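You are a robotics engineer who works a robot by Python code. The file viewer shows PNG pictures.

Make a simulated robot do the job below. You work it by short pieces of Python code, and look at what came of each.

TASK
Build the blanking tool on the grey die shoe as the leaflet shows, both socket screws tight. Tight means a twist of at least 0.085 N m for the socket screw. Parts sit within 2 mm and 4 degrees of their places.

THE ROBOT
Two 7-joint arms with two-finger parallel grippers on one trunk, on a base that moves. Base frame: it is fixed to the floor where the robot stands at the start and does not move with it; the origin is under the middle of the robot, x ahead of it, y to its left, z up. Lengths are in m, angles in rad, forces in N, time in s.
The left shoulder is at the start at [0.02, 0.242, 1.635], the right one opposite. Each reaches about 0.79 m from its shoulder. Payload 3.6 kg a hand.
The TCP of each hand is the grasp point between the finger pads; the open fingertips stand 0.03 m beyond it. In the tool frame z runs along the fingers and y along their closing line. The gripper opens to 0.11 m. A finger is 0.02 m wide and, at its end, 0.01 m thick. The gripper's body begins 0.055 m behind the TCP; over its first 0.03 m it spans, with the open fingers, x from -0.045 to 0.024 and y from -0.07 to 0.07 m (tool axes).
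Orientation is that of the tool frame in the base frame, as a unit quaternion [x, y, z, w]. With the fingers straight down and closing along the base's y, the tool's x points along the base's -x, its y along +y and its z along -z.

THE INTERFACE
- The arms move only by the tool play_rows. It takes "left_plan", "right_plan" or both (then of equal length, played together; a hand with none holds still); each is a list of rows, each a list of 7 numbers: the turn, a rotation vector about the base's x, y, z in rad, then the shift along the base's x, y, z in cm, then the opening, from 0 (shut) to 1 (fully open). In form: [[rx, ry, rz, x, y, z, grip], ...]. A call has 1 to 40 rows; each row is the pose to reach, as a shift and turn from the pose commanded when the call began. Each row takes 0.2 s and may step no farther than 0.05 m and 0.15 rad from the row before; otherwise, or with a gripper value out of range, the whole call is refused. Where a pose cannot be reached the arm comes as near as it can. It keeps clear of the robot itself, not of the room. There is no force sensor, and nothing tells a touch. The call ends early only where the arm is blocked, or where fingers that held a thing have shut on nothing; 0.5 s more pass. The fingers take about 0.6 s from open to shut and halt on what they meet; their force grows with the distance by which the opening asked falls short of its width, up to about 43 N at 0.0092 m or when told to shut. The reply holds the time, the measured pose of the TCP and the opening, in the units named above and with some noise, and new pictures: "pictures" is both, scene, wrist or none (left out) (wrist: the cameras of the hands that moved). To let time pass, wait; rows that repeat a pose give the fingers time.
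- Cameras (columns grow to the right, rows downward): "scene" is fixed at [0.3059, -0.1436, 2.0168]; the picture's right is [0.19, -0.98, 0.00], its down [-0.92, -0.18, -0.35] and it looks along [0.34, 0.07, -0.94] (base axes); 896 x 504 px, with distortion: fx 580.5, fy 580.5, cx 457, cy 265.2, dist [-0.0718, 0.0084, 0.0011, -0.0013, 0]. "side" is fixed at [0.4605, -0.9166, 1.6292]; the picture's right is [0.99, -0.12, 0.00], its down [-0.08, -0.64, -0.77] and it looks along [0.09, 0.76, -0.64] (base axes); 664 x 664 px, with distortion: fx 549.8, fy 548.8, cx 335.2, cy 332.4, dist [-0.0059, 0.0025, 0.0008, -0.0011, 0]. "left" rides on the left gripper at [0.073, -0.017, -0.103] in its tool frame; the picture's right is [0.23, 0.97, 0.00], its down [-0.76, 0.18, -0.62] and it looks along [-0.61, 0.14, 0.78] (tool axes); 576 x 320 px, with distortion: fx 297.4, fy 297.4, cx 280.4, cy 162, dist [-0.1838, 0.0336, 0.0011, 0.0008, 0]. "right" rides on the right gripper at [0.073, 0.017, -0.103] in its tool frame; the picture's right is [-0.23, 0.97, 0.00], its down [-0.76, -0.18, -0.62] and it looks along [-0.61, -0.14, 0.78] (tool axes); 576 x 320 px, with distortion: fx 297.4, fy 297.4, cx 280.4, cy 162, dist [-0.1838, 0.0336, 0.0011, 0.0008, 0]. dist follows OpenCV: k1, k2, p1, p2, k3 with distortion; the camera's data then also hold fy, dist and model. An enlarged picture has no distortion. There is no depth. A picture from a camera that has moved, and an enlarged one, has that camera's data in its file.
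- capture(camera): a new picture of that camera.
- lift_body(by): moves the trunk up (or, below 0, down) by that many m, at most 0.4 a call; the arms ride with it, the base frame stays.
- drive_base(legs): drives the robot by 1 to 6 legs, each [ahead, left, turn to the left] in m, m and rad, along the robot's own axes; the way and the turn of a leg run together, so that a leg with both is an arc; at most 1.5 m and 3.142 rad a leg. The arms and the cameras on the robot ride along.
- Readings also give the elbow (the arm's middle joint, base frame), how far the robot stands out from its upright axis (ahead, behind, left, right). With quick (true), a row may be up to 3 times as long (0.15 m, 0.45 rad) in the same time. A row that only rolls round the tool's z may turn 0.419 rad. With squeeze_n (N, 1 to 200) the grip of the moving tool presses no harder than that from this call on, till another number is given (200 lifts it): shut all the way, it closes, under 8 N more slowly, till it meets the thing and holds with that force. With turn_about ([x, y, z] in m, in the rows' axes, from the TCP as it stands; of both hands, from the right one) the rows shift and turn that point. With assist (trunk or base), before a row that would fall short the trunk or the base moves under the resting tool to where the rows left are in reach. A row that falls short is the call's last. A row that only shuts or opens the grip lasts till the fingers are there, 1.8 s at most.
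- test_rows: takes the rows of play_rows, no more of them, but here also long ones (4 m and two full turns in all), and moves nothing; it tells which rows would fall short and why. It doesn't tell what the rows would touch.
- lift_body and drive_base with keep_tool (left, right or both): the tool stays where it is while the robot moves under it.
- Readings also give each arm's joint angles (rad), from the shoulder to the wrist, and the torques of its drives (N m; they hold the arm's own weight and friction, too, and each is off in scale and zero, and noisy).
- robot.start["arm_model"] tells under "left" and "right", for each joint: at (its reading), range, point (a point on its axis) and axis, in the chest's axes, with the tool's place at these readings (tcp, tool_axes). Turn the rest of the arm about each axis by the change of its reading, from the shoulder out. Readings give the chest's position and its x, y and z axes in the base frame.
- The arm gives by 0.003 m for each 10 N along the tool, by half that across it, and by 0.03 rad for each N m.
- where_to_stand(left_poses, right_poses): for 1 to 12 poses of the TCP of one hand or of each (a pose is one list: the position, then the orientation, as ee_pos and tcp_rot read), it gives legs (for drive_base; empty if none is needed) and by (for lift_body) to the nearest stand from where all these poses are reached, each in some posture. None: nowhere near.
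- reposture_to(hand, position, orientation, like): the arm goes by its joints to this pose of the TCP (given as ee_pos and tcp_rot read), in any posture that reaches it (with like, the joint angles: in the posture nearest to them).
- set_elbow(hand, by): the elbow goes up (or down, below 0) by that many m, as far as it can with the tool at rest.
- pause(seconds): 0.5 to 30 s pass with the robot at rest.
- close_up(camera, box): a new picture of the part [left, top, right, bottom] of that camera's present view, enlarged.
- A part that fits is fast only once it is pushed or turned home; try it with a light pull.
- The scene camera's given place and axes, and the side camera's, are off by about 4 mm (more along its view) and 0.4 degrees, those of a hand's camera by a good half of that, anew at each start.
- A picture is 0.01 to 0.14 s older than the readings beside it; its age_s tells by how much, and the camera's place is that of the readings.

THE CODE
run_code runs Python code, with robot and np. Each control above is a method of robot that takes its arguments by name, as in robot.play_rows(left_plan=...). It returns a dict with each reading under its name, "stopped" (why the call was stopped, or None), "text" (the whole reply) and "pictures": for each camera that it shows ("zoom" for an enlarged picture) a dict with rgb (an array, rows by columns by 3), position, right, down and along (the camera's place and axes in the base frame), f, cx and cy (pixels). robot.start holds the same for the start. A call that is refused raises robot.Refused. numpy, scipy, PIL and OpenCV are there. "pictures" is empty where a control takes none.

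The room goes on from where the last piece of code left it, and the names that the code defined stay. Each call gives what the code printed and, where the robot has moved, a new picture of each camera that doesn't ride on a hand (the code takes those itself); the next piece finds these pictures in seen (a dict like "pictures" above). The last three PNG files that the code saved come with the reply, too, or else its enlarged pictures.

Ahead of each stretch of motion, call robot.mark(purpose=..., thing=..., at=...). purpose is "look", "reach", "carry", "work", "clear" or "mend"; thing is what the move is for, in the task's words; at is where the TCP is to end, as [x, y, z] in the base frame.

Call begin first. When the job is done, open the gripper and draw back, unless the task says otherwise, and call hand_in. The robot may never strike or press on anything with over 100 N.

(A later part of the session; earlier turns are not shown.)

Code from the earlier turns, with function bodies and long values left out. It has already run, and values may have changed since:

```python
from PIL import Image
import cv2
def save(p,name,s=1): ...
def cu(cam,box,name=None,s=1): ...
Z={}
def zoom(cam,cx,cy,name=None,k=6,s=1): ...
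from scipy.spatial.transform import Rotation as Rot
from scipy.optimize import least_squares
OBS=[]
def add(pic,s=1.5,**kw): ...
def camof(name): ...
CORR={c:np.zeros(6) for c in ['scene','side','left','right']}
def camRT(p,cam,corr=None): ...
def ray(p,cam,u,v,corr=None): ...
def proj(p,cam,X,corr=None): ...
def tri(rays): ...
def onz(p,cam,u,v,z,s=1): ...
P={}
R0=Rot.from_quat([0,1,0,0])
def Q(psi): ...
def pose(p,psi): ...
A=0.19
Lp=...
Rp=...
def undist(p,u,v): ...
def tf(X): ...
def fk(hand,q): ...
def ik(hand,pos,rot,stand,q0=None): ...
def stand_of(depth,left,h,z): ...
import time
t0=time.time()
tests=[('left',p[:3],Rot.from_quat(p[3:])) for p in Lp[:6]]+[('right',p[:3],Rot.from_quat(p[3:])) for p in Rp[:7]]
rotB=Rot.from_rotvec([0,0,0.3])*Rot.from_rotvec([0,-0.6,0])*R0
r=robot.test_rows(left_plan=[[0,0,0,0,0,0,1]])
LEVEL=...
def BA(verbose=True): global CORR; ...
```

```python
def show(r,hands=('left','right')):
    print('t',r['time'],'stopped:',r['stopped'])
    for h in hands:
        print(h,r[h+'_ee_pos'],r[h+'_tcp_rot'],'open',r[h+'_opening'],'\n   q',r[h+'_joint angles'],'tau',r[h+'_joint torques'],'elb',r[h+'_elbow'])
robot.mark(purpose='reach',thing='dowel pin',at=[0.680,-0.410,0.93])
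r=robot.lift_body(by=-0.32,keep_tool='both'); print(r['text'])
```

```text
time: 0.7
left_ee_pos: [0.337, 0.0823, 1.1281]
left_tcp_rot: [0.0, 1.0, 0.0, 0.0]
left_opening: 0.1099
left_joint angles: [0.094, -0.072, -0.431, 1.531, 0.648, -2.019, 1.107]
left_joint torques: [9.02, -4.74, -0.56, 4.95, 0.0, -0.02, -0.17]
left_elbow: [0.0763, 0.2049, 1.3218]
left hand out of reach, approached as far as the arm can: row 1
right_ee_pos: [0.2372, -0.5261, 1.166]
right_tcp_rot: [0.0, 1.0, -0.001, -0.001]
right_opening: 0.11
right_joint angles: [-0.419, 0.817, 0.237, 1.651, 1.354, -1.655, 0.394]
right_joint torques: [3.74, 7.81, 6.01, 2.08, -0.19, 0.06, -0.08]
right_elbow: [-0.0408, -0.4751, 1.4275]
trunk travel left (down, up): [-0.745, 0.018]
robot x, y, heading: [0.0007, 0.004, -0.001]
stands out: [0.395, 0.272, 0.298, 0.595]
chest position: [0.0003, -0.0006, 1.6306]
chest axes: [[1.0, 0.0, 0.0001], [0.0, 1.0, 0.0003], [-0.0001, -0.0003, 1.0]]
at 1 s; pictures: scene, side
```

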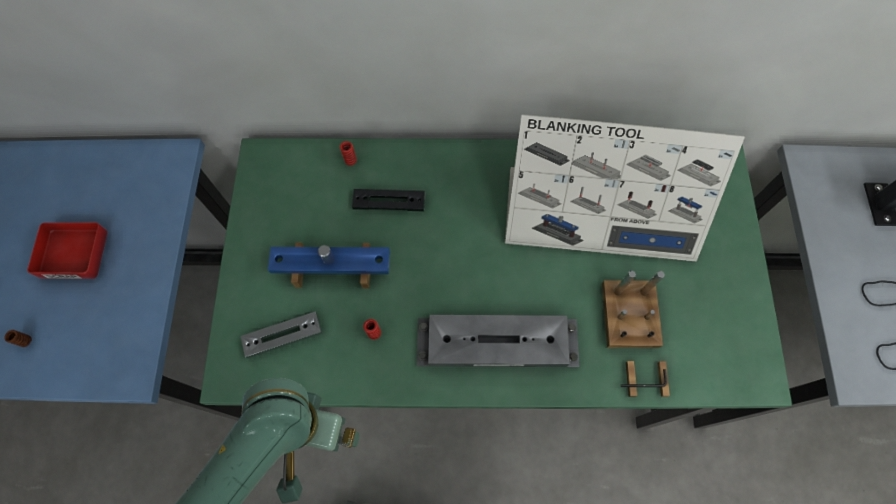

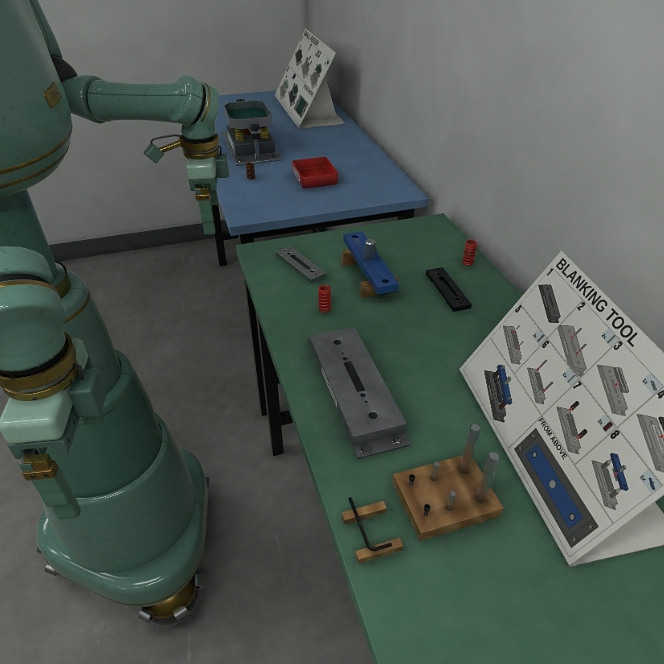

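```python
def _tc(sg,az=np.radians(13.255),tl=np.radians(38.46)):
    rt=np.array([-sg*np.sin(az),np.cos(az),0]); al=np.array([-np.sin(tl)*np.cos(az),-sg*np.sin(tl)*np.sin(az),np.cos(tl)])
    return np.array([rt,np.cross(al,rt),al]).T,np.array([0.073,sg*0.0172,-0.103])
TC={'left':_tc(-1),'right':_tc(1)}
def tool_of(p,hand):
    R,t=camRT(p,hand,{hand:np.zeros(6)}); Rt=R@TC[hand][0].T
    return t-Rt@TC[hand][1],Rot.from_matrix(Rt)
def now(hand): return tool_of(robot.capture(camera=hand)['pictures'][hand],hand)
def fkw(r,hand):
    p,R,_=fk(hand,r[hand+'_joint angles']); C=np.array(r['chest axes']).T
    return C@p+r['chest position'],Rot.from_matrix(C@R)
for h in ['left','right']:
    p,R=now(h); print(h,p,R.as_quat(),fkw(r,h)[0],fkw(r,h)[1].as_quat())
def path(p0,Rs,g0,wps,vmax=0.04,wmax=0.13,n=None,blend=0.02):
    """wps: list of (pos,Rot,opening m). smooth rows (absolute poses) with rounded corners and eased ends"""
    ps=[np.array(p0,float)]+[np.array(w[0],float) for w in wps]; Rs_=[Rs]+[w[1] for w in wps]; gs=[g0]+[w[2] for w in wps]
    L=[max(np.linalg.norm(ps[i+1]-ps[i])/vmax,(Rs_[i+1]*Rs_[i].inv()).magnitude()/wmax,1e-3) for i in range(len(wps))]
    S=np.r_[0,np.cumsum(L)]
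    def at(s):
        s=min(max(s,0),S[-1]); i=min(np.searchsorted(S,s,'right')-1,len(L)-1); u=(s-S[i])/L[i]
        return ps[i]+u*(ps[i+1]-ps[i]),Rot.from_rotvec(u*(Rs_[i+1]*Rs_[i].inv()).as_rotvec())*Rs_[i],gs[i]+u*(gs[i+1]-gs[i])
    if n is None: n=int(np.ceil(S[-1]+1.6)) if S[-1]>0.3 else 1
    w=np.minimum(1,np.minimum(np.arange(n)+1,n-np.arange(n))*0.4); ss=np.cumsum(w)/w.sum()*S[-1]
    out=[]
    for s in ss:
        p,R,g=at(s); b=min(blend/vmax,s,S[-1]-s)
        if b>0: p=np.mean([at(s+b*k)[0] for k in np.linspace(-1,1,7)],0)
        out.append((p,R,g))
    return out
def rows_of(p0,Rs,poses):
    return [[float(x) for x in np.r_[(R*Rs.inv()).as_rotvec(),(p-p0)*100,np.clip(g/0.11,0,1)]] for p,R,g in poses]
ST=(0.255,-0.13,-0.15,1.315)
def pre(p,psi):
    Rz=Rot.from_rotvec([0,0,-ST[2]]); return Rz.apply(np.array(p)-[ST[0],ST[1],ST[3]])+[0,0,1.6306],Q(psi-ST[2])
pl0,Rl0=now('left'); pr0,Rr0=now('right')
tl=pre([0.512,0.26,1.03],0.535-np.pi/2); tr=pre([0.675,-0.411,1.05],A); print(tl[0],tr[0])
PL=rows_of(pl0,Rl0,path(pl0,Rl0,0.11,[(tl[0],tl[1],0.075)],n=14)); PR=rows_of(pr0,Rr0,path(pr0,Rr0,0.11,[(tr[0],tr[1],0.045)],n=14))
print(robot.test_rows(left_plan=PL,right_plan=PR)['text'])
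```

```text
left [0.3366 0.0848 1.1276] [-0.      1.     -0.0003 -0.0003] [0.3379 0.0841 1.1272] [-0.0004  1.     -0.001   0.0001]
right [ 0.2365 -0.5263  1.1661] [-0.0007  1.     -0.0005  0.0011] [ 0.2364 -0.5254  1.1659] [-0.0005  1.     -0.001  -0.0006]
[0.1958 0.424  1.3456] [ 0.4573 -0.2151  1.3656]
every row is in reach
at 1 s; pictures: scene, side
```

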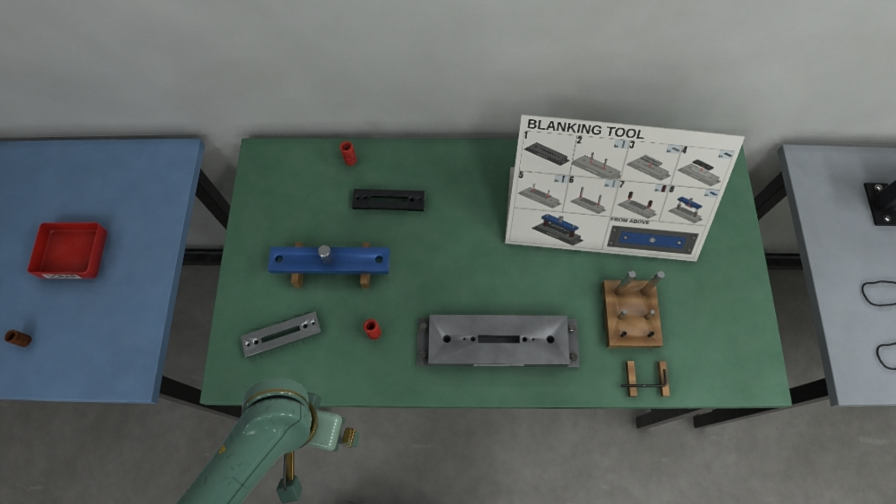

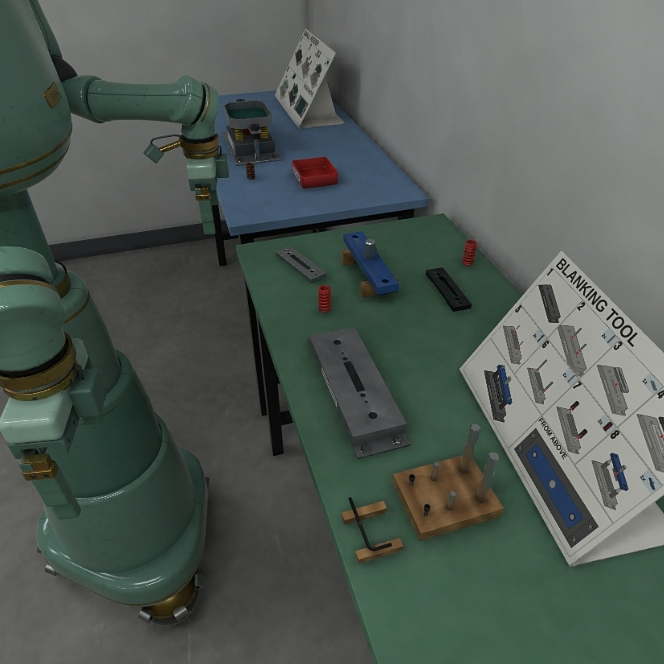

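```python
LOG=[]
def log(r):
    global last
    last=r
    for h in ['left','right']:
        p,R=now(h); LOG.append((h,r['time'],p,R,np.array(r[h+'_ee_pos']),Rot.from_quat(r[h+'_tcp_rot']),fkw(r,h)))
def cmp(k=2):
    for h,t,p,R,pe,Re,(pf,Rf) in LOG[-k:]:
        print(h,t,'cam',p,'read-cam',((pe-p)*1000).round(1),((Re*R.inv()).as_rotvec()*1000).round(1),'fk-cam',((pf-p)*1000).round(1),((Rf*R.inv()).as_rotvec()*1000).round(1))
r=robot.play_rows(left_plan=PL,right_plan=PR); show(r); log(r); cmp()
print(r['chest position'],r['stands out'])
save(robot.capture(camera='left')['pictures']['left'],'a.png',2);save(robot.capture(camera='right')['pictures']['right'],'b.png',2)
```

```text
t 4.4 stopped: None
left [0.1968, 0.425, 1.3459] [0.43, 0.903, 0.0, 0.001] open 0.0761 
   q [-0.635, 0.846, 0.618, 2.403, 1.983, -2.403, 0.342] tau [2.17, 6.89, 4.18, 2.25, 0.07, -0.11, -0.13] elb [-0.076, 0.4868, 1.4616]
right [0.4571, -0.2132, 1.3649] [-0.168, 0.986, 0.0, 0.0] open 0.0442 
   q [0.89, 0.576, -0.826, 1.679, 1.97, -2.454, 1.403] tau [18.17, 1.59, 6.94, 1.83, -0.16, 0.01, -0.02] elb [0.2435, -0.394, 1.4757]
left 4.4 cam [0.1968 0.4246 1.345 ] read-cam [-0.   0.4  0.9] [ 0.2 -2.2 -2.7] fk-cam [-0.2 -0.4 -0.2] [-1.5  0.2  0.6]
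right 4.4 cam [ 0.4574 -0.2138  1.3665] read-cam [-0.3  0.6 -1.6] [-1.5  0.4 -4. ] fk-cam [-0.4  0.2 -1.3] [-0.3  0.9 -2.5]
[0.0002, -0.0001, 1.6309] [0.51, 0.272, 0.561, 0.472]
at 4 s; pictures: scene, side, a.png, b.png
```

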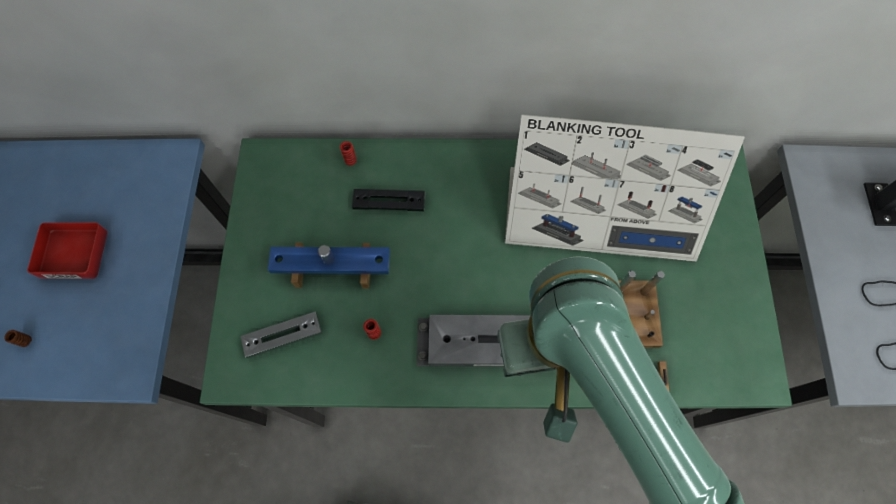

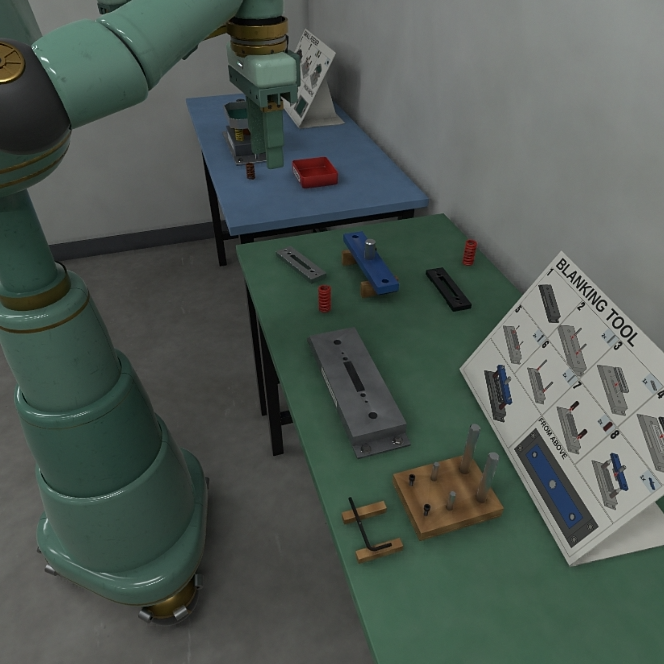

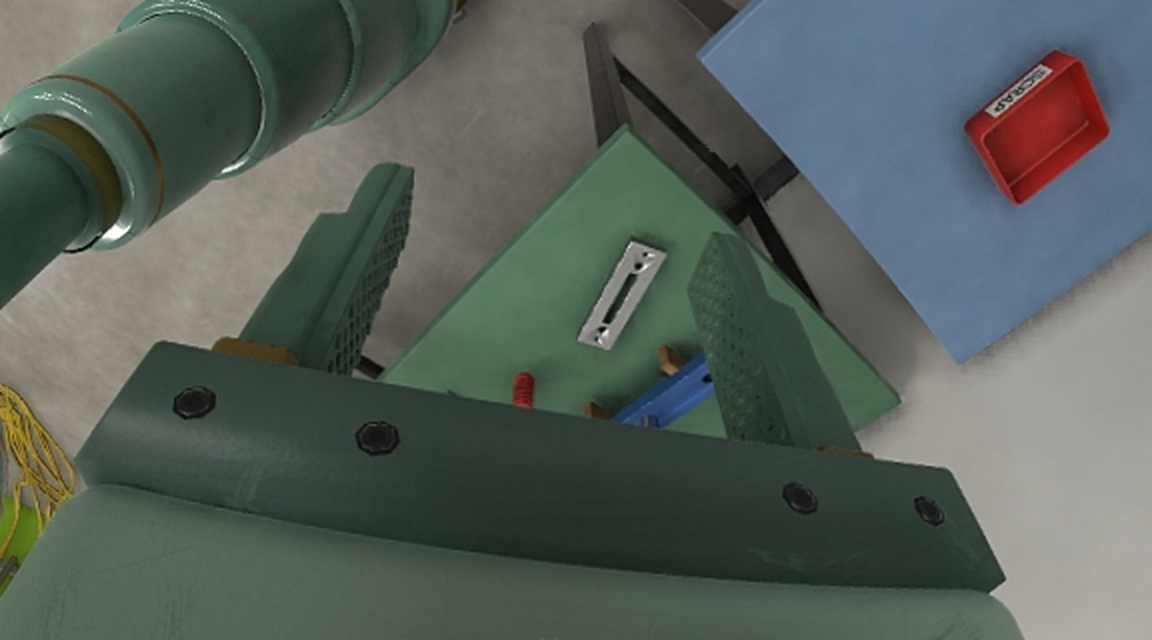

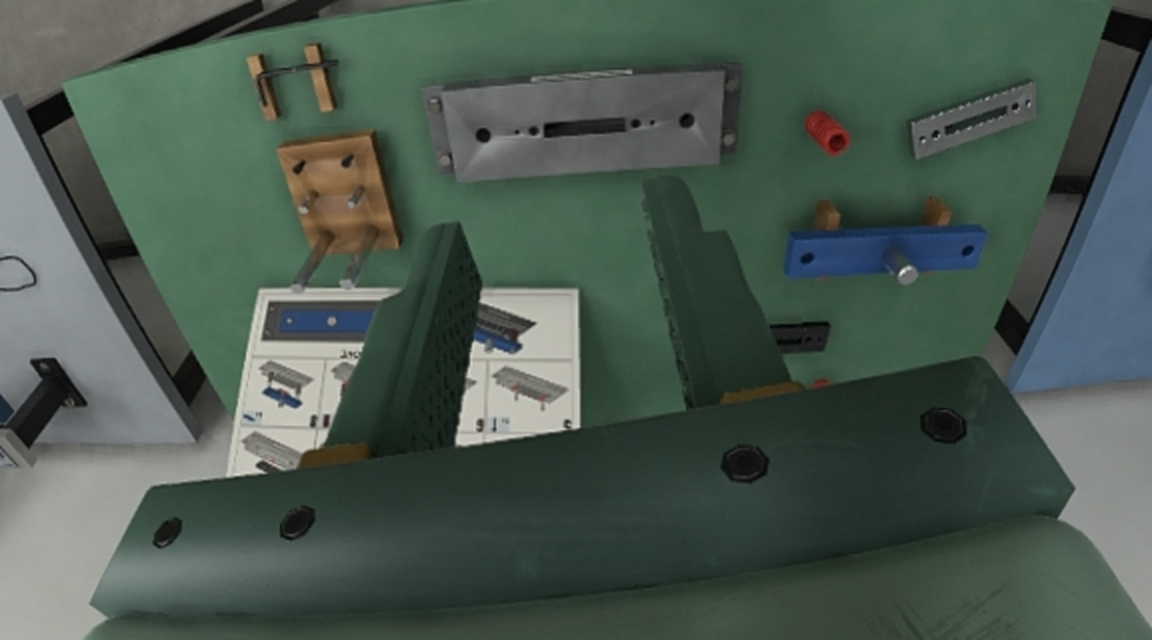

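```python
def projraw(p,cam,X):
    R,t=camRT(p,cam); q=(np.asarray(X,float)-t)@R
    if q[2]<0.02 or np.hypot(q[0],q[1])/q[2]>1.7: return None
    K=np.array([[p['f'],0,p['cx']],[0,p['fy'],p['cy']],[0,0,1]])
    return cv2.projectPoints(q[None],np.zeros(3),np.zeros(3),K,np.array(p['dist']))[0][0,0]
SZ={'scene':(896,504),'side':(664,664),'left':(576,320),'right':(576,320)}
def zat(cam,X,k=6,name=None,s=1,raw=None):
    if raw is None: raw=robot.capture(camera=cam)['pictures'][cam]
    uv=projraw(raw,cam,X); W,H=SZ[cam]
    if uv is None or not(0<=uv[0]<W and 0<=uv[1]<H): return None
    return zoom(cam,float(np.clip(uv[0],W/k/2,W-W/k/2)),float(np.clip(uv[1],H/k/2,H-H/k/2)),name,k,s)
def rectify(p,cam,C,half,res=0.0001,ax=(np.array([1.,0,0]),np.array([0,1.,0]))):
    n=int(half/res); g=np.arange(-n,n+1)*res
    X=np.asarray(C)+g[None,:,None]*ax[0]+g[:,None,None]*ax[1]
    uv=proj(p,cam,X).astype(np.float32)
    return cv2.remap(p['rgb'],uv[...,0],uv[...,1],cv2.INTER_CUBIC,borderMode=cv2.BORDER_REPLICATE),n
from scipy.ndimage import map_coordinates,gaussian_filter
def circle(p,cam,C,rad,pol=1,search=0.004,res=0.0001):
    im,n=rectify(p,cam,C,rad+search+0.0015,res); g=gaussian_filter(np.sqrt(im.astype(float).mean(2)+5),1.5)
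    gy,gx=np.gradient(g); m=np.hypot(gx,gy); sc=np.percentile(m,93); gx=gx/(m+sc); gy=gy/(m+sc)
    th=np.linspace(0,2*np.pi,72,endpoint=False); c,s=np.cos(th),np.sin(th); k=int(search/res); best=(-9,)
    for r_ in rad/res+np.arange(-4,5,2):
        acc=np.zeros((2*k+1,2*k+1))
        for ci,si in zip(c,s):
            x0=n+int(round(r_*ci)); y0=n+int(round(r_*si))
            acc+=pol*(gx[y0-k:y0+k+1,x0-k:x0+k+1]*ci+gy[y0-k:y0+k+1,x0-k:x0+k+1]*si)
        j,i=np.unravel_index(acc.argmax(),acc.shape)
        if acc.max()/72>best[0]: best=(acc.max()/72,n+i-k,n+j-k,r_)
    sc_,x,y,r_=best; rr=r_+np.arange(-6,6.1,0.25)
    prof=map_coordinates(g,[y+s[:,None]*rr,x+c[:,None]*rr],order=3); d=pol*np.gradient(prof,axis=1); j=d.argmax(1); st=d.max(1)
    ok=(st>0.35*np.percentile(st,75))&(j>0)&(j<len(rr)-1); ex=(x+c*rr[j])[ok]; ey=(y+s*rr[j])[ok]
    if ok.sum()<10: return None,0,0,im
    f=least_squares(lambda v:np.hypot(ex-v[0],ey-v[1])-v[2],[x,y,r_],loss='cauchy',f_scale=0.7); x,y,r_=f.x
    q=(np.abs(f.fun)<1.2).sum()/72
    v=im.copy()
    for a in th[::3]: cv2.circle(v,(int(round(x+r_*np.cos(a))),int(round(y+r_*np.sin(a)))),1,(255,255,0),-1)
    return np.asarray(C)+np.array([(x-n)*res,(y-n)*res,0]),r_*res,q,v
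RAD={'hP':(.0081,1),'hS':(.0026,1),'hD':(.0051,1),'dS':(.0035,1),'dD':(.0053,1),'sS':(.0035,1),'sD':(.0053,1),'tP':(.0083,1),'do':(.0038,-1),'pi':(.0064,-1),'ts':(.0105,-1)}
cnt=[0]
def montage(ims,name,w=180,cols=7):
    if not ims: return
    M=np.zeros((w*((len(ims)+cols-1)//cols),w*min(cols,len(ims)),3),np.uint8)
    for i,(t,im) in enumerate(ims):
        im=cv2.resize(im,(w,w),interpolation=cv2.INTER_AREA); cv2.putText(im,t,(2,12),0,0.42,(0,255,255),1); M[i//cols*w:(i//cols+1)*w,i%cols*w:(i%cols+1)*w]=im
    Image.fromarray(M).save(name)
VIEW={}
def survey(cam,names,out=None,search=0.004,qmin=0.6,keep=True):
    raw=robot.capture(camera=cam)['pictures'][cam]; ims=[]; cnt[0]+=1; res={}
    for nme in names:
        rad,pol=RAD[nme[:2]]; dist=np.linalg.norm(P[nme]-raw['position'])
        k=min(6,SZ[cam][1]/(2*(rad+search+.002)/dist*raw['f']))
        p=zat(cam,P[nme],k,raw=raw)
        if p is None: continue
        X,r_,q,v=circle(p,cam,P[nme],rad,pol,search); ims.append(('%s %.2f'%(nme,q),v))
        if q<qmin: continue
        print(cam,nme,'d',((X-P[nme])*1000).round(2)[:2],'r %.2f q %.2f'%(r_*1000,q)); res[nme]=X
        if keep:
            pn={'scene':'s','side':'d','left':'l','right':'r'}[cam]+'%d_%s'%(cnt[0],nme); Z[pn]={k_:v_ for k_,v_ in p.items() if k_!='rgb'}; OBS.append((pn,nme,*proj(p,cam,X)))
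    if out: montage(ims,out)
    return res
SHOE=['hP1','hS1','hD1','hD2','hS2','hP2']; DIE=['dS1','dD1','dD2','dS2']; STR=['sS1','sD1','sD2','sS2']; TOP=['tP1','tP2']; PINS=['dow1','dow2','pil1','pil2']
t0=time.time()
survey('right',SHOE+DIE+TOP+PINS,'a.png',0.005); survey('left',DIE+TOP,'b.png',0.006)
print(time.time()-t0)
```

```text
right hP1 d [3.52 1.07] r 7.92 q 1.00
right hS1 d [3.53 1.04] r 2.51 q 1.00
right hD1 d [3.52 0.92] r 4.95 q 1.00
right hD2 d [3.93 0.94] r 4.95 q 1.00
right hS2 d [3.84 0.99] r 2.51 q 1.00
right hP2 d [4.16 0.85] r 7.93 q 1.00
right dS1 d [ 1.87 -1.99] r 3.12 q 0.76
right dD1 d [ 1.84 -1.67] r 5.00 q 0.79
right dD2 d [ 1.88 -0.69] r 5.03 q 0.82
right dS2 d [ 1.88 -0.7 ] r 3.16 q 0.92
right tP1 d [ 1.11 -0.64] r 8.03 q 0.86
right tP2 d [1.56 0.59] r 8.07 q 1.00
right dow1 d [5.22 0.45] r 4.03 q 0.86
right dow2 d [5.61 0.2 ] r 4.04 q 0.74
left tP1 d [-1.93  5.39] r 7.96 q 0.62
8.94801378250122
at 4 s; pictures: a.png, b.png
```

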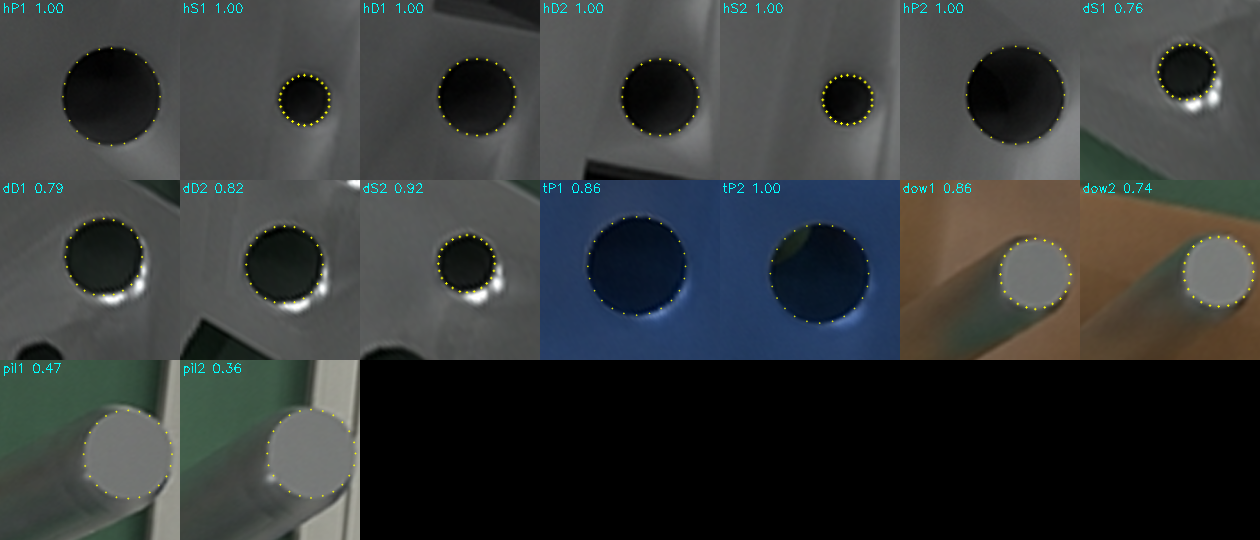

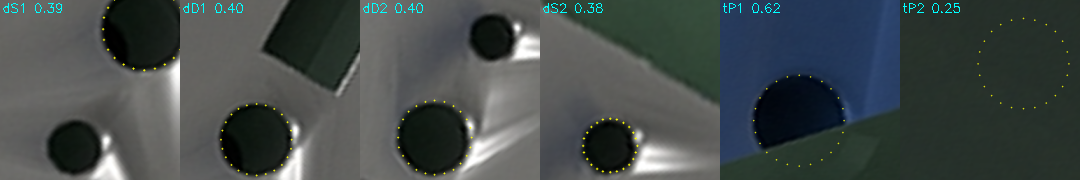

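```python
RAD.update({'hP':(.008,1),'hS':(.0025,1),'hD':(.005,1),'dS':(.0032,1),'dD':(.005,1),'sS':(.0033,1),'sD':(.005,1),'tP':(.008,1),'do':(.004,-1),'pi':(.0067,-1)})
survey('left',DIE,'b.png',0.008)
def BA(verbose=True,sp=0.0007,sr=0.002):
    names=[n for n in P]; idx={n:i for i,n in enumerate(names)}
    obs=[o for o in OBS if o[1] in idx]; cams=list(CORR); zero={c:np.zeros(6) for c in cams}
    V={}
    for o in obs:
        p=Z[o[0]]; c=camof(o[0]); key=(c,)+tuple(np.round(p['position'],4))
        v=V.setdefault(key,dict(c=c,RT=camRT(p,c,zero),i=[],xy=[],name=o[0])); v['i'].append(idx[o[1]]); v['xy'].append([(o[2]-p['cx'])/p['f'],(o[3]-p['cy'])/p['f']])
    V=list(V.values()); hv=[v for v in V if v['c'] in('left','right')]; N=24+3*len(names)
    for k,v in enumerate(hv): v['k']=N+6*k; v['tcp']=tool_of(Z[v['name']],v['c'])[0]
    for v in V: v['i']=np.array(v['i']); v['xy']=np.array(v['xy'])
    LV=[(np.array([idx[n] for n in l]),0.0004 if k in('table','sp') else 0.0002) for k,l in LEVEL.items()]
    def f(x,det=False):
        C=x[:24].reshape(4,6); X=x[24:N].reshape(-1,3); res=[]; D={}
        Rc={c:cv2.Rodrigues(C[i,:3])[0] for i,c in enumerate(cams)}
        for v in V:
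            c=v['c']; R,t=v['RT']
            if 'k' in v:
                d=x[v['k']:v['k']+6]; dR=cv2.Rodrigues(d[:3])[0]; R=dR@R; t=v['tcp']+d[3:]+dR@(t-v['tcp']); res.append(d/[sr,sr,sr,sp,sp,sp])
            q=(X[v['i']]-(t+R@C[cams.index(c),3:]))@(R@Rc[c]); e=q[:,:2]-v['xy']*q[:,2:]
            res.append((e/(0.0002 if 'k' not in v else 0.00004+0.0002*q[:,2:])).ravel()); D[v['name']]=e
        for ii,sg in LV: z=X[ii,2]; res.append((z-z.mean())/sg)
        for i,c in enumerate(cams): res.append(C[i]/((1 if c in('scene','side') else 0.55)*np.array([.005,.005,.005,.003,.003,.005])))
        for fn in EXTRA: res.append(fn(dict(zip(cams,C)),X,idx))
        return D if det else np.concatenate(res)
    x0=np.r_[np.concatenate([CORR[c] for c in cams]),np.concatenate([P[n] for n in names]),np.zeros(6*len(hv))]
    s=least_squares(f,x0,x_scale=0.001,max_nfev=5)
    for i,c in enumerate(cams): CORR[c]=s.x[6*i:6*i+6]
    for n,i in idx.items(): P[n]=s.x[24+3*i:27+3*i]
    sd=np.sqrt(np.diag(np.linalg.inv(s.jac.T@s.jac))); D=f(s.x,True)
    if verbose:
        for i,c in enumerate(cams): print(c,(CORR[c]*1000).round(1),'+-',(sd[6*i:6*i+6]*1000).round(1))
        for v in V: print(v['name'],len(v['i']),'rms %.2f max %.2f'%(np.sqrt((D[v['name']]**2).mean())*1000,np.abs(D[v['name']]).max()*1000),(s.x[v['k']:v['k']+6]*1000).round(1) if 'k' in v else '')
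        print({k:round(float(np.mean([P[n][2] for n in l])),4) for k,l in LEVEL.items()})
        for n in ['hD1','hD2','dow1','dow2']: print(n,P[n],(sd[24+3*idx[n]:27+3*idx[n]]*1000).round(2))
EXTRA=[]
BA()
```

```text
left dS1 d [-1.84  7.04] r 3.22 q 0.93
left dD1 d [-1.95  7.11] r 5.09 q 0.92
left dD2 d [-2.35  6.97] r 5.08 q 0.81
left dS2 d [-2.49  6.94] r 3.17 q 0.82
scene [ 1.   2.7 -1.9 -3.3 -3.3 -2.2] +- [1.3 1.3 1.4 1.6 1.5 2. ]
side [-5.9  3.6 -1.5  0.9  0.1  1.2] +- [0.7 1.3 1.2 1.7 1.5 2.2]
left [ 0.3 -0.4 -1.9 -1.9  0.2 -2.8] +- [1.8 1.8 1.7 1.  1.3 1.6]
right [ 0.  -1.9  1.9  0.4 -1.4  1.9] +- [1.7 1.6 1.6 1.2 1.2 1.6]
s_rack 63 rms 0.11 max 0.41 
d_rack 63 rms 0.12 max 0.43 
l0_die 9 rms 0.10 max 0.24 [-0.5  0.4  0.6  0.  -0.2 -0. ]
r0_sh1 5 rms 0.09 max 0.16 [-2.5 -0.  -0.7  0.   0.2 -0.1]
r1_hP1 14 rms 0.07 max 0.18 [ 2.2  0.6 -0.8 -0.1 -0.1 -0.2]
l2_tP1 5 rms 0.05 max 0.11 [-0.3 -0.2  0.3 -0.1 -0.1  0.2]
{'shoe': 0.8809, 'die': 0.8631, 'top': 0.9066, 'str': 0.8614, 'table': 0.8494, 'sp': 0.9109, 'kb': 0.8633, 'pil': 0.9796, 'dow': 0.9095, 'scr': 0.8935, 'rk': 0.872}
hD1 [ 0.58   -0.1224  0.8808] [1.26 1.09 1.79]
hD2 [ 0.5993 -0.2245  0.8807] [1.29 1.16 1.79]
dow1 [ 0.6857 -0.4119  0.9095] [1.44 1.41 1.77]
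dow2 [ 0.6961 -0.4669  0.9095] [1.48 1.49 1.77]
at 4 s; pictures: b.png
```

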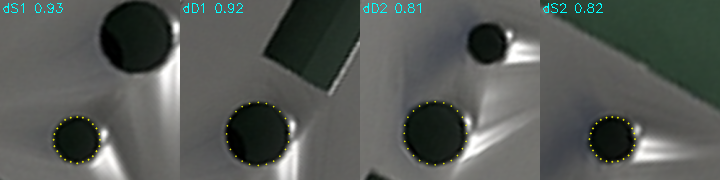

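```python
r=robot.lift_body(by=-0.32); show(r); log(r); cmp()
print(r['chest position'],r['chest axes'],r['stands out'])
save(robot.capture(camera='right')['pictures']['right'],'c.png',2)
survey('right',SHOE+PINS+TOP,'a.png'); survey('left',DIE+TOP,'b.png')
```

```text
t 8.9 stopped: None
left [0.1962, 0.423, 1.0264] [0.43, 0.903, 0.0, 0.001] open 0.0761 
   q [-1.063, 1.042, 0.862, 2.457, 1.791, -1.881, 0.155] tau [1.12, 4.19, 4.46, 1.29, -0.03, -0.03, -0.16] elb [-0.0751, 0.523, 1.2322]
right [0.4574, -0.2141, 1.0455] [-0.168, 0.986, 0.0, 0.0] open 0.0442 
   q [1.312, 0.77, -1.382, 1.78, 1.965, -1.925, 1.271] tau [17.82, 0.57, 8.68, 0.11, -0.13, 0.02, -0.07] elb [0.274, -0.4377, 1.2375]
left 8.9 cam [0.1963 0.4237 1.0274] read-cam [-0.1 -0.7 -1. ] [ 0.2  0.3 -1.4] fk-cam [-0.9  0.  -0.8] [-0.1  2.7  0.7]
right 8.9 cam [ 0.4585 -0.2146  1.0476] read-cam [-1.1  0.5 -2.1] [-1.4  0.5 -1.6] fk-cam [-2.3  1.2 -0.8] [ 0.  -0.4 -0.3]
[0.0204, -0.0003, 1.3118] [[0.9982, 0.0, -0.0592], [0.0, 1.0, -0.0001], [0.0592, 0.0001, 0.9982]] [0.512, 0.272, 0.596, 0.508]
right hP1 d [ 2.48 -0.9 ] r 8.04 q 1.00
right hD2 d [ 2.46 -1.38] r 5.06 q 1.00
right hS2 d [ 2.45 -1.41] r 2.61 q 1.00
right dow1 d [ 3.05 -2.42] r 4.04 q 0.65
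right dow2 d [ 3.11 -2.84] r 4.06 q 0.83
at 9 s; pictures: scene, side, c.png, a.png, b.png
```

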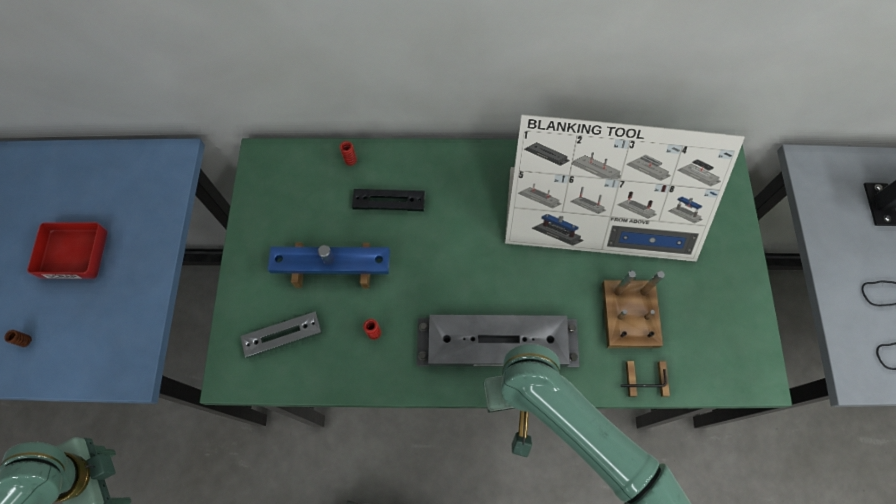

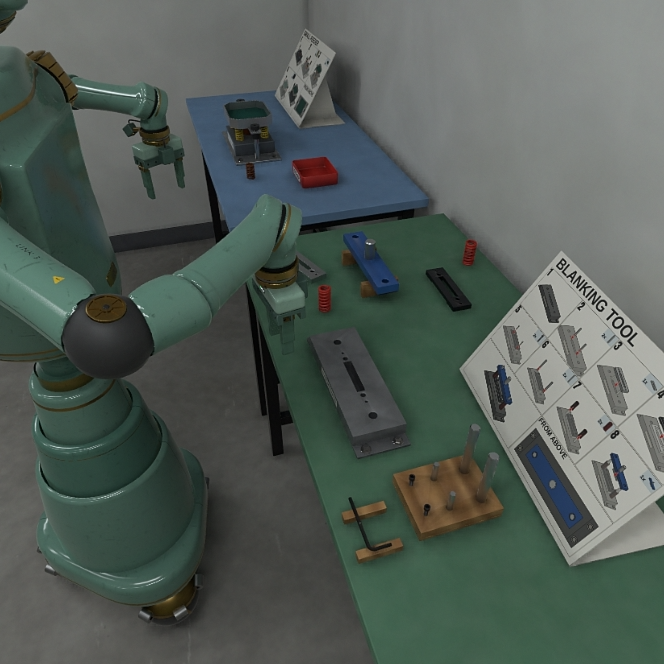

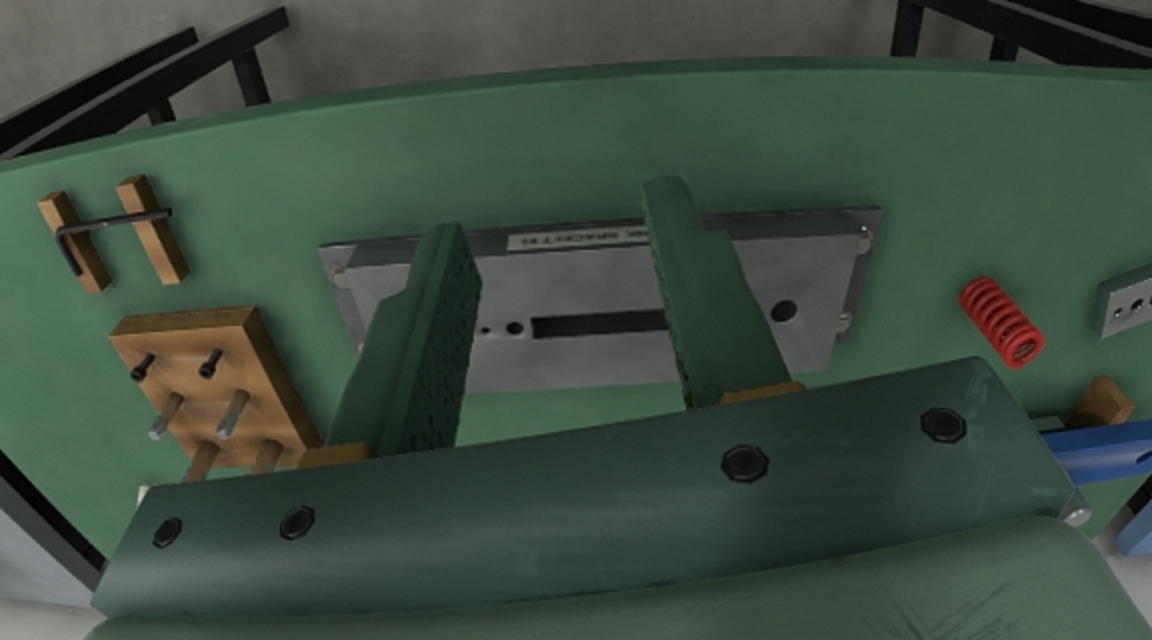

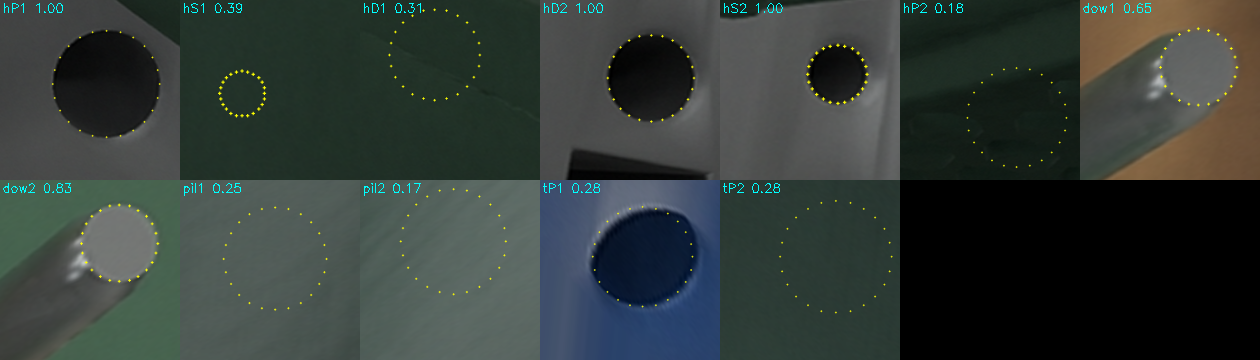

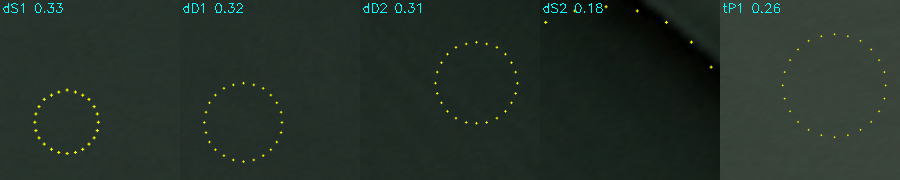

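```python
BA(False)
w=-0.15; Vm=np.array([[np.sin(w)/w,-(1-np.cos(w))/w],[(1-np.cos(w))/w,np.sin(w)/w]]); v=np.linalg.solve(Vm,[0.25,-0.13])
r=robot.drive_base(legs=[[float(v[0]),float(v[1]),w]]); show(r); log(r); cmp()
print(r['robot x, y, heading'],r['chest position'],r['chest axes'])
save(robot.capture(camera='right')['pictures']['right'],'c.png',2)
survey('right',SHOE+PINS,'a.png',0.005); survey('left',DIE+TOP+SHOE+STR,'b.png',0.005)
```

```text
t 12.2 stopped: None
left [0.5057, 0.2611, 1.025] [0.493, 0.87, 0.0, 0.0] open 0.0761 
   q [-1.061, 1.044, 0.86, 2.456, 1.789, -1.88, 0.157] tau [0.85, 3.38, 4.43, 1.78, -0.01, -0.08, -0.19] elb [0.252, 0.3976, 1.2329]
right [0.6685, -0.4073, 1.0461] [-0.096, 0.995, 0.001, 0.0] open 0.0442 
   q [1.311, 0.77, -1.382, 1.778, 1.967, -1.925, 1.271] tau [18.06, 0.75, 8.65, 0.47, -0.19, 0.0, -0.02] elb [0.456, -0.6044, 1.2385]
left 12.2 cam [0.5039 0.2612 1.0276] read-cam [ 1.8 -0.1 -2.6] [0.4 1.5 2.6] fk-cam [ 1.2  1.1 -1.7] [0.3 0.3 1.5]
right 12.2 cam [ 0.6695 -0.407   1.0456] read-cam [-1.  -0.3  0.5] [-0.5  2.  -1.5] fk-cam [-0.4  0.8  0.2] [-0.2  2.9 -3.5]
[0.2454, -0.1293, -0.15] [0.2691, -0.1316, 1.3111] [[0.9876, -0.1457, -0.0586], [0.146, 0.9893, -0.0001], [0.058, -0.0085, 0.9983]]
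right dow1 d [-0.99  0.15] r 3.99 q 1.00
right dow2 d [-0.92  0.32] r 4.00 q 1.00
right pil1 d [-1.49 -0.06] r 6.37 q 0.83
left dD2 d [-0.3  -1.44] r 5.25 q 0.90
left dS2 d [-0.33 -1.57] r 3.37 q 0.93
left tP1 d [ 0.81 -1.26] r 8.34 q 0.99
at 12 s; pictures: scene, side, c.png, a.png, b.png
```

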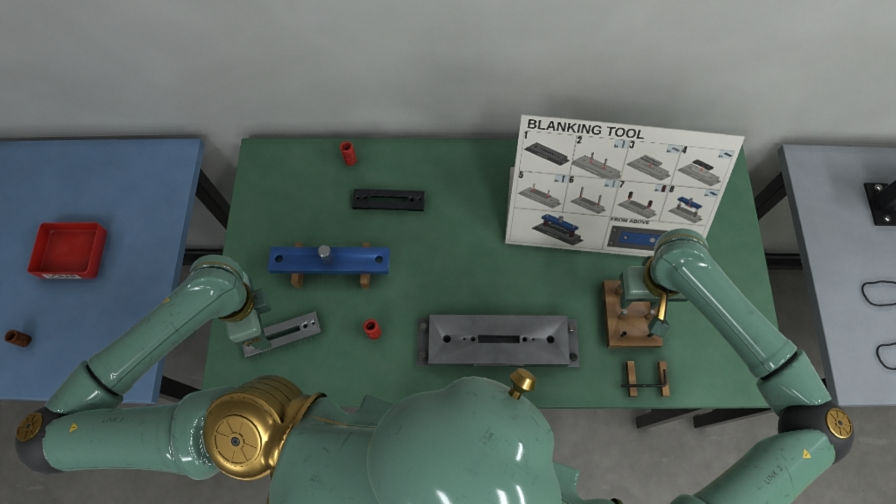

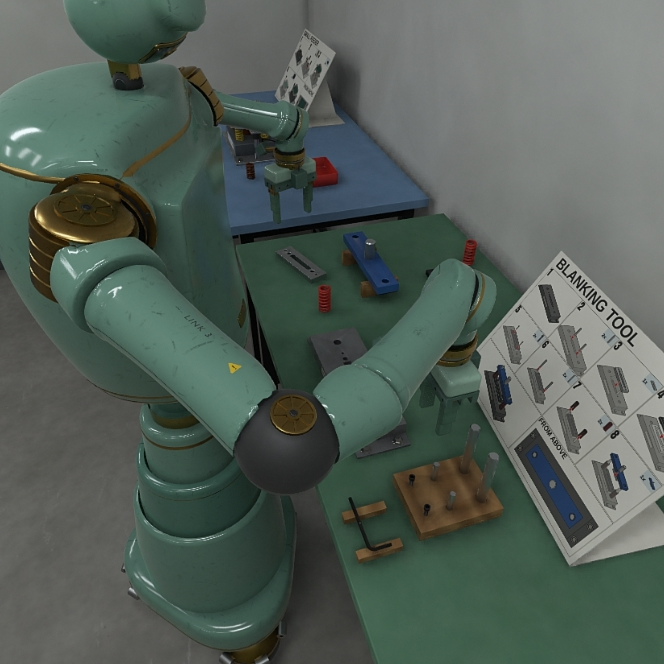

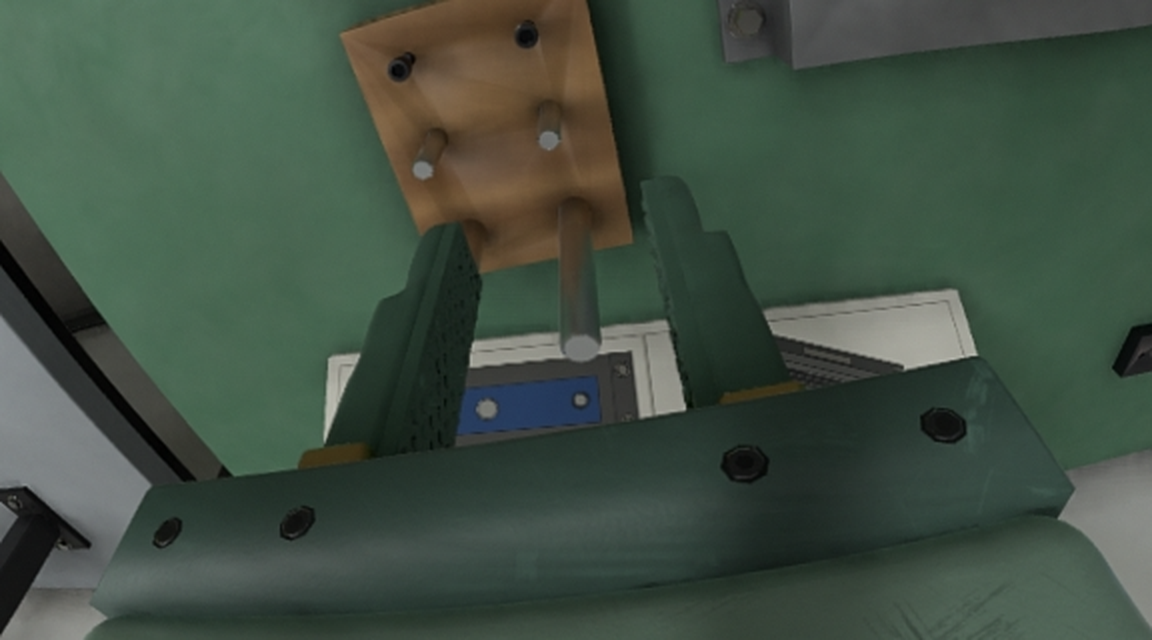

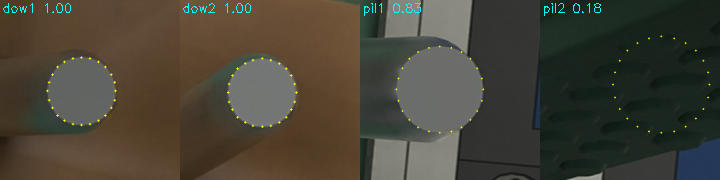

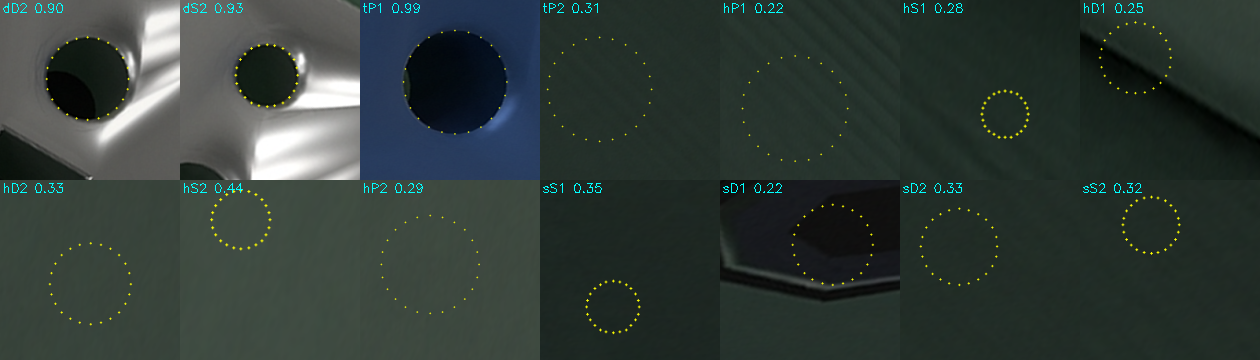

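```python
BA()
Z['r_f1']=zoom('right',222,140,'a.png',k=4,s=2)
Z['r_f2']=zoom('right',340,115,'b.png',k=4,s=2)
Z['l_f2']=zoom('left',365,145,'c.png',k=4,s=2)
```

```text
scene [ 1.1  2.9 -1.6 -3.5 -2.9 -1.8] +- [1.2 1.2 1.2 1.6 1.5 1.8]
side [-5.8  3.9 -1.3  0.1 -0.5  1.9] +- [0.6 1.1 1.1 1.5 1.4 1.7]
left [-0.6 -1.2 -2.2 -1.4  0.1 -2.5] +- [1.7 1.6 1.6 0.9 1.2 1.4]
right [ 0.4 -1.9  2.1  1.1 -1.5  1.1] +- [1.6 1.4 1.4 1.  1.1 1.4]
s_rack 63 rms 0.11 max 0.41 
d_rack 63 rms 0.12 max 0.43 
l0_die 9 rms 0.10 max 0.24 [-0.5  0.2 -0.2 -0.1 -0.3  0.4]
r0_sh1 5 rms 0.09 max 0.15 [-2.8 -0.6 -1.3  0.2  0.1 -0.1]
r1_hP1 14 rms 0.07 max 0.18 [ 2.  -0.1 -1.1  0.3 -0.5 -0.4]
l2_tP1 5 rms 0.07 max 0.13 [-0.5 -0.6 -0.2 -0.1 -0.2  0.3]
r4_hP1 5 rms 0.01 max 0.02 [ 0.6  1.6  1.  -0.9  0.5 -0.4]
r6_dow1 3 rms 0.02 max 0.03 [-0.4 -0.1 -0.3  0.2  0.   0.6]
l7_dD2 3 rms 0.02 max 0.03 [-0.3  0.4  1.1  0.2  0.2 -0.6]
{'shoe': 0.882, 'die': 0.8644, 'top': 0.9078, 'str': 0.8626, 'table': 0.8506, 'sp': 0.912, 'kb': 0.8644, 'pil': 0.9806, 'dow': 0.9107, 'scr': 0.8946, 'rk': 0.8732}
hD1 [ 0.5795 -0.1224  0.8819] [0.9  0.89 1.52]
hD2 [ 0.5989 -0.2244  0.8818] [0.93 0.91 1.52]
dow1 [ 0.685  -0.4115  0.9106] [1.03 1.05 1.52]
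dow2 [ 0.6954 -0.4665  0.9107] [1.07 1.11 1.52]
at 12 s; pictures: a.png, b.png, c.png
```

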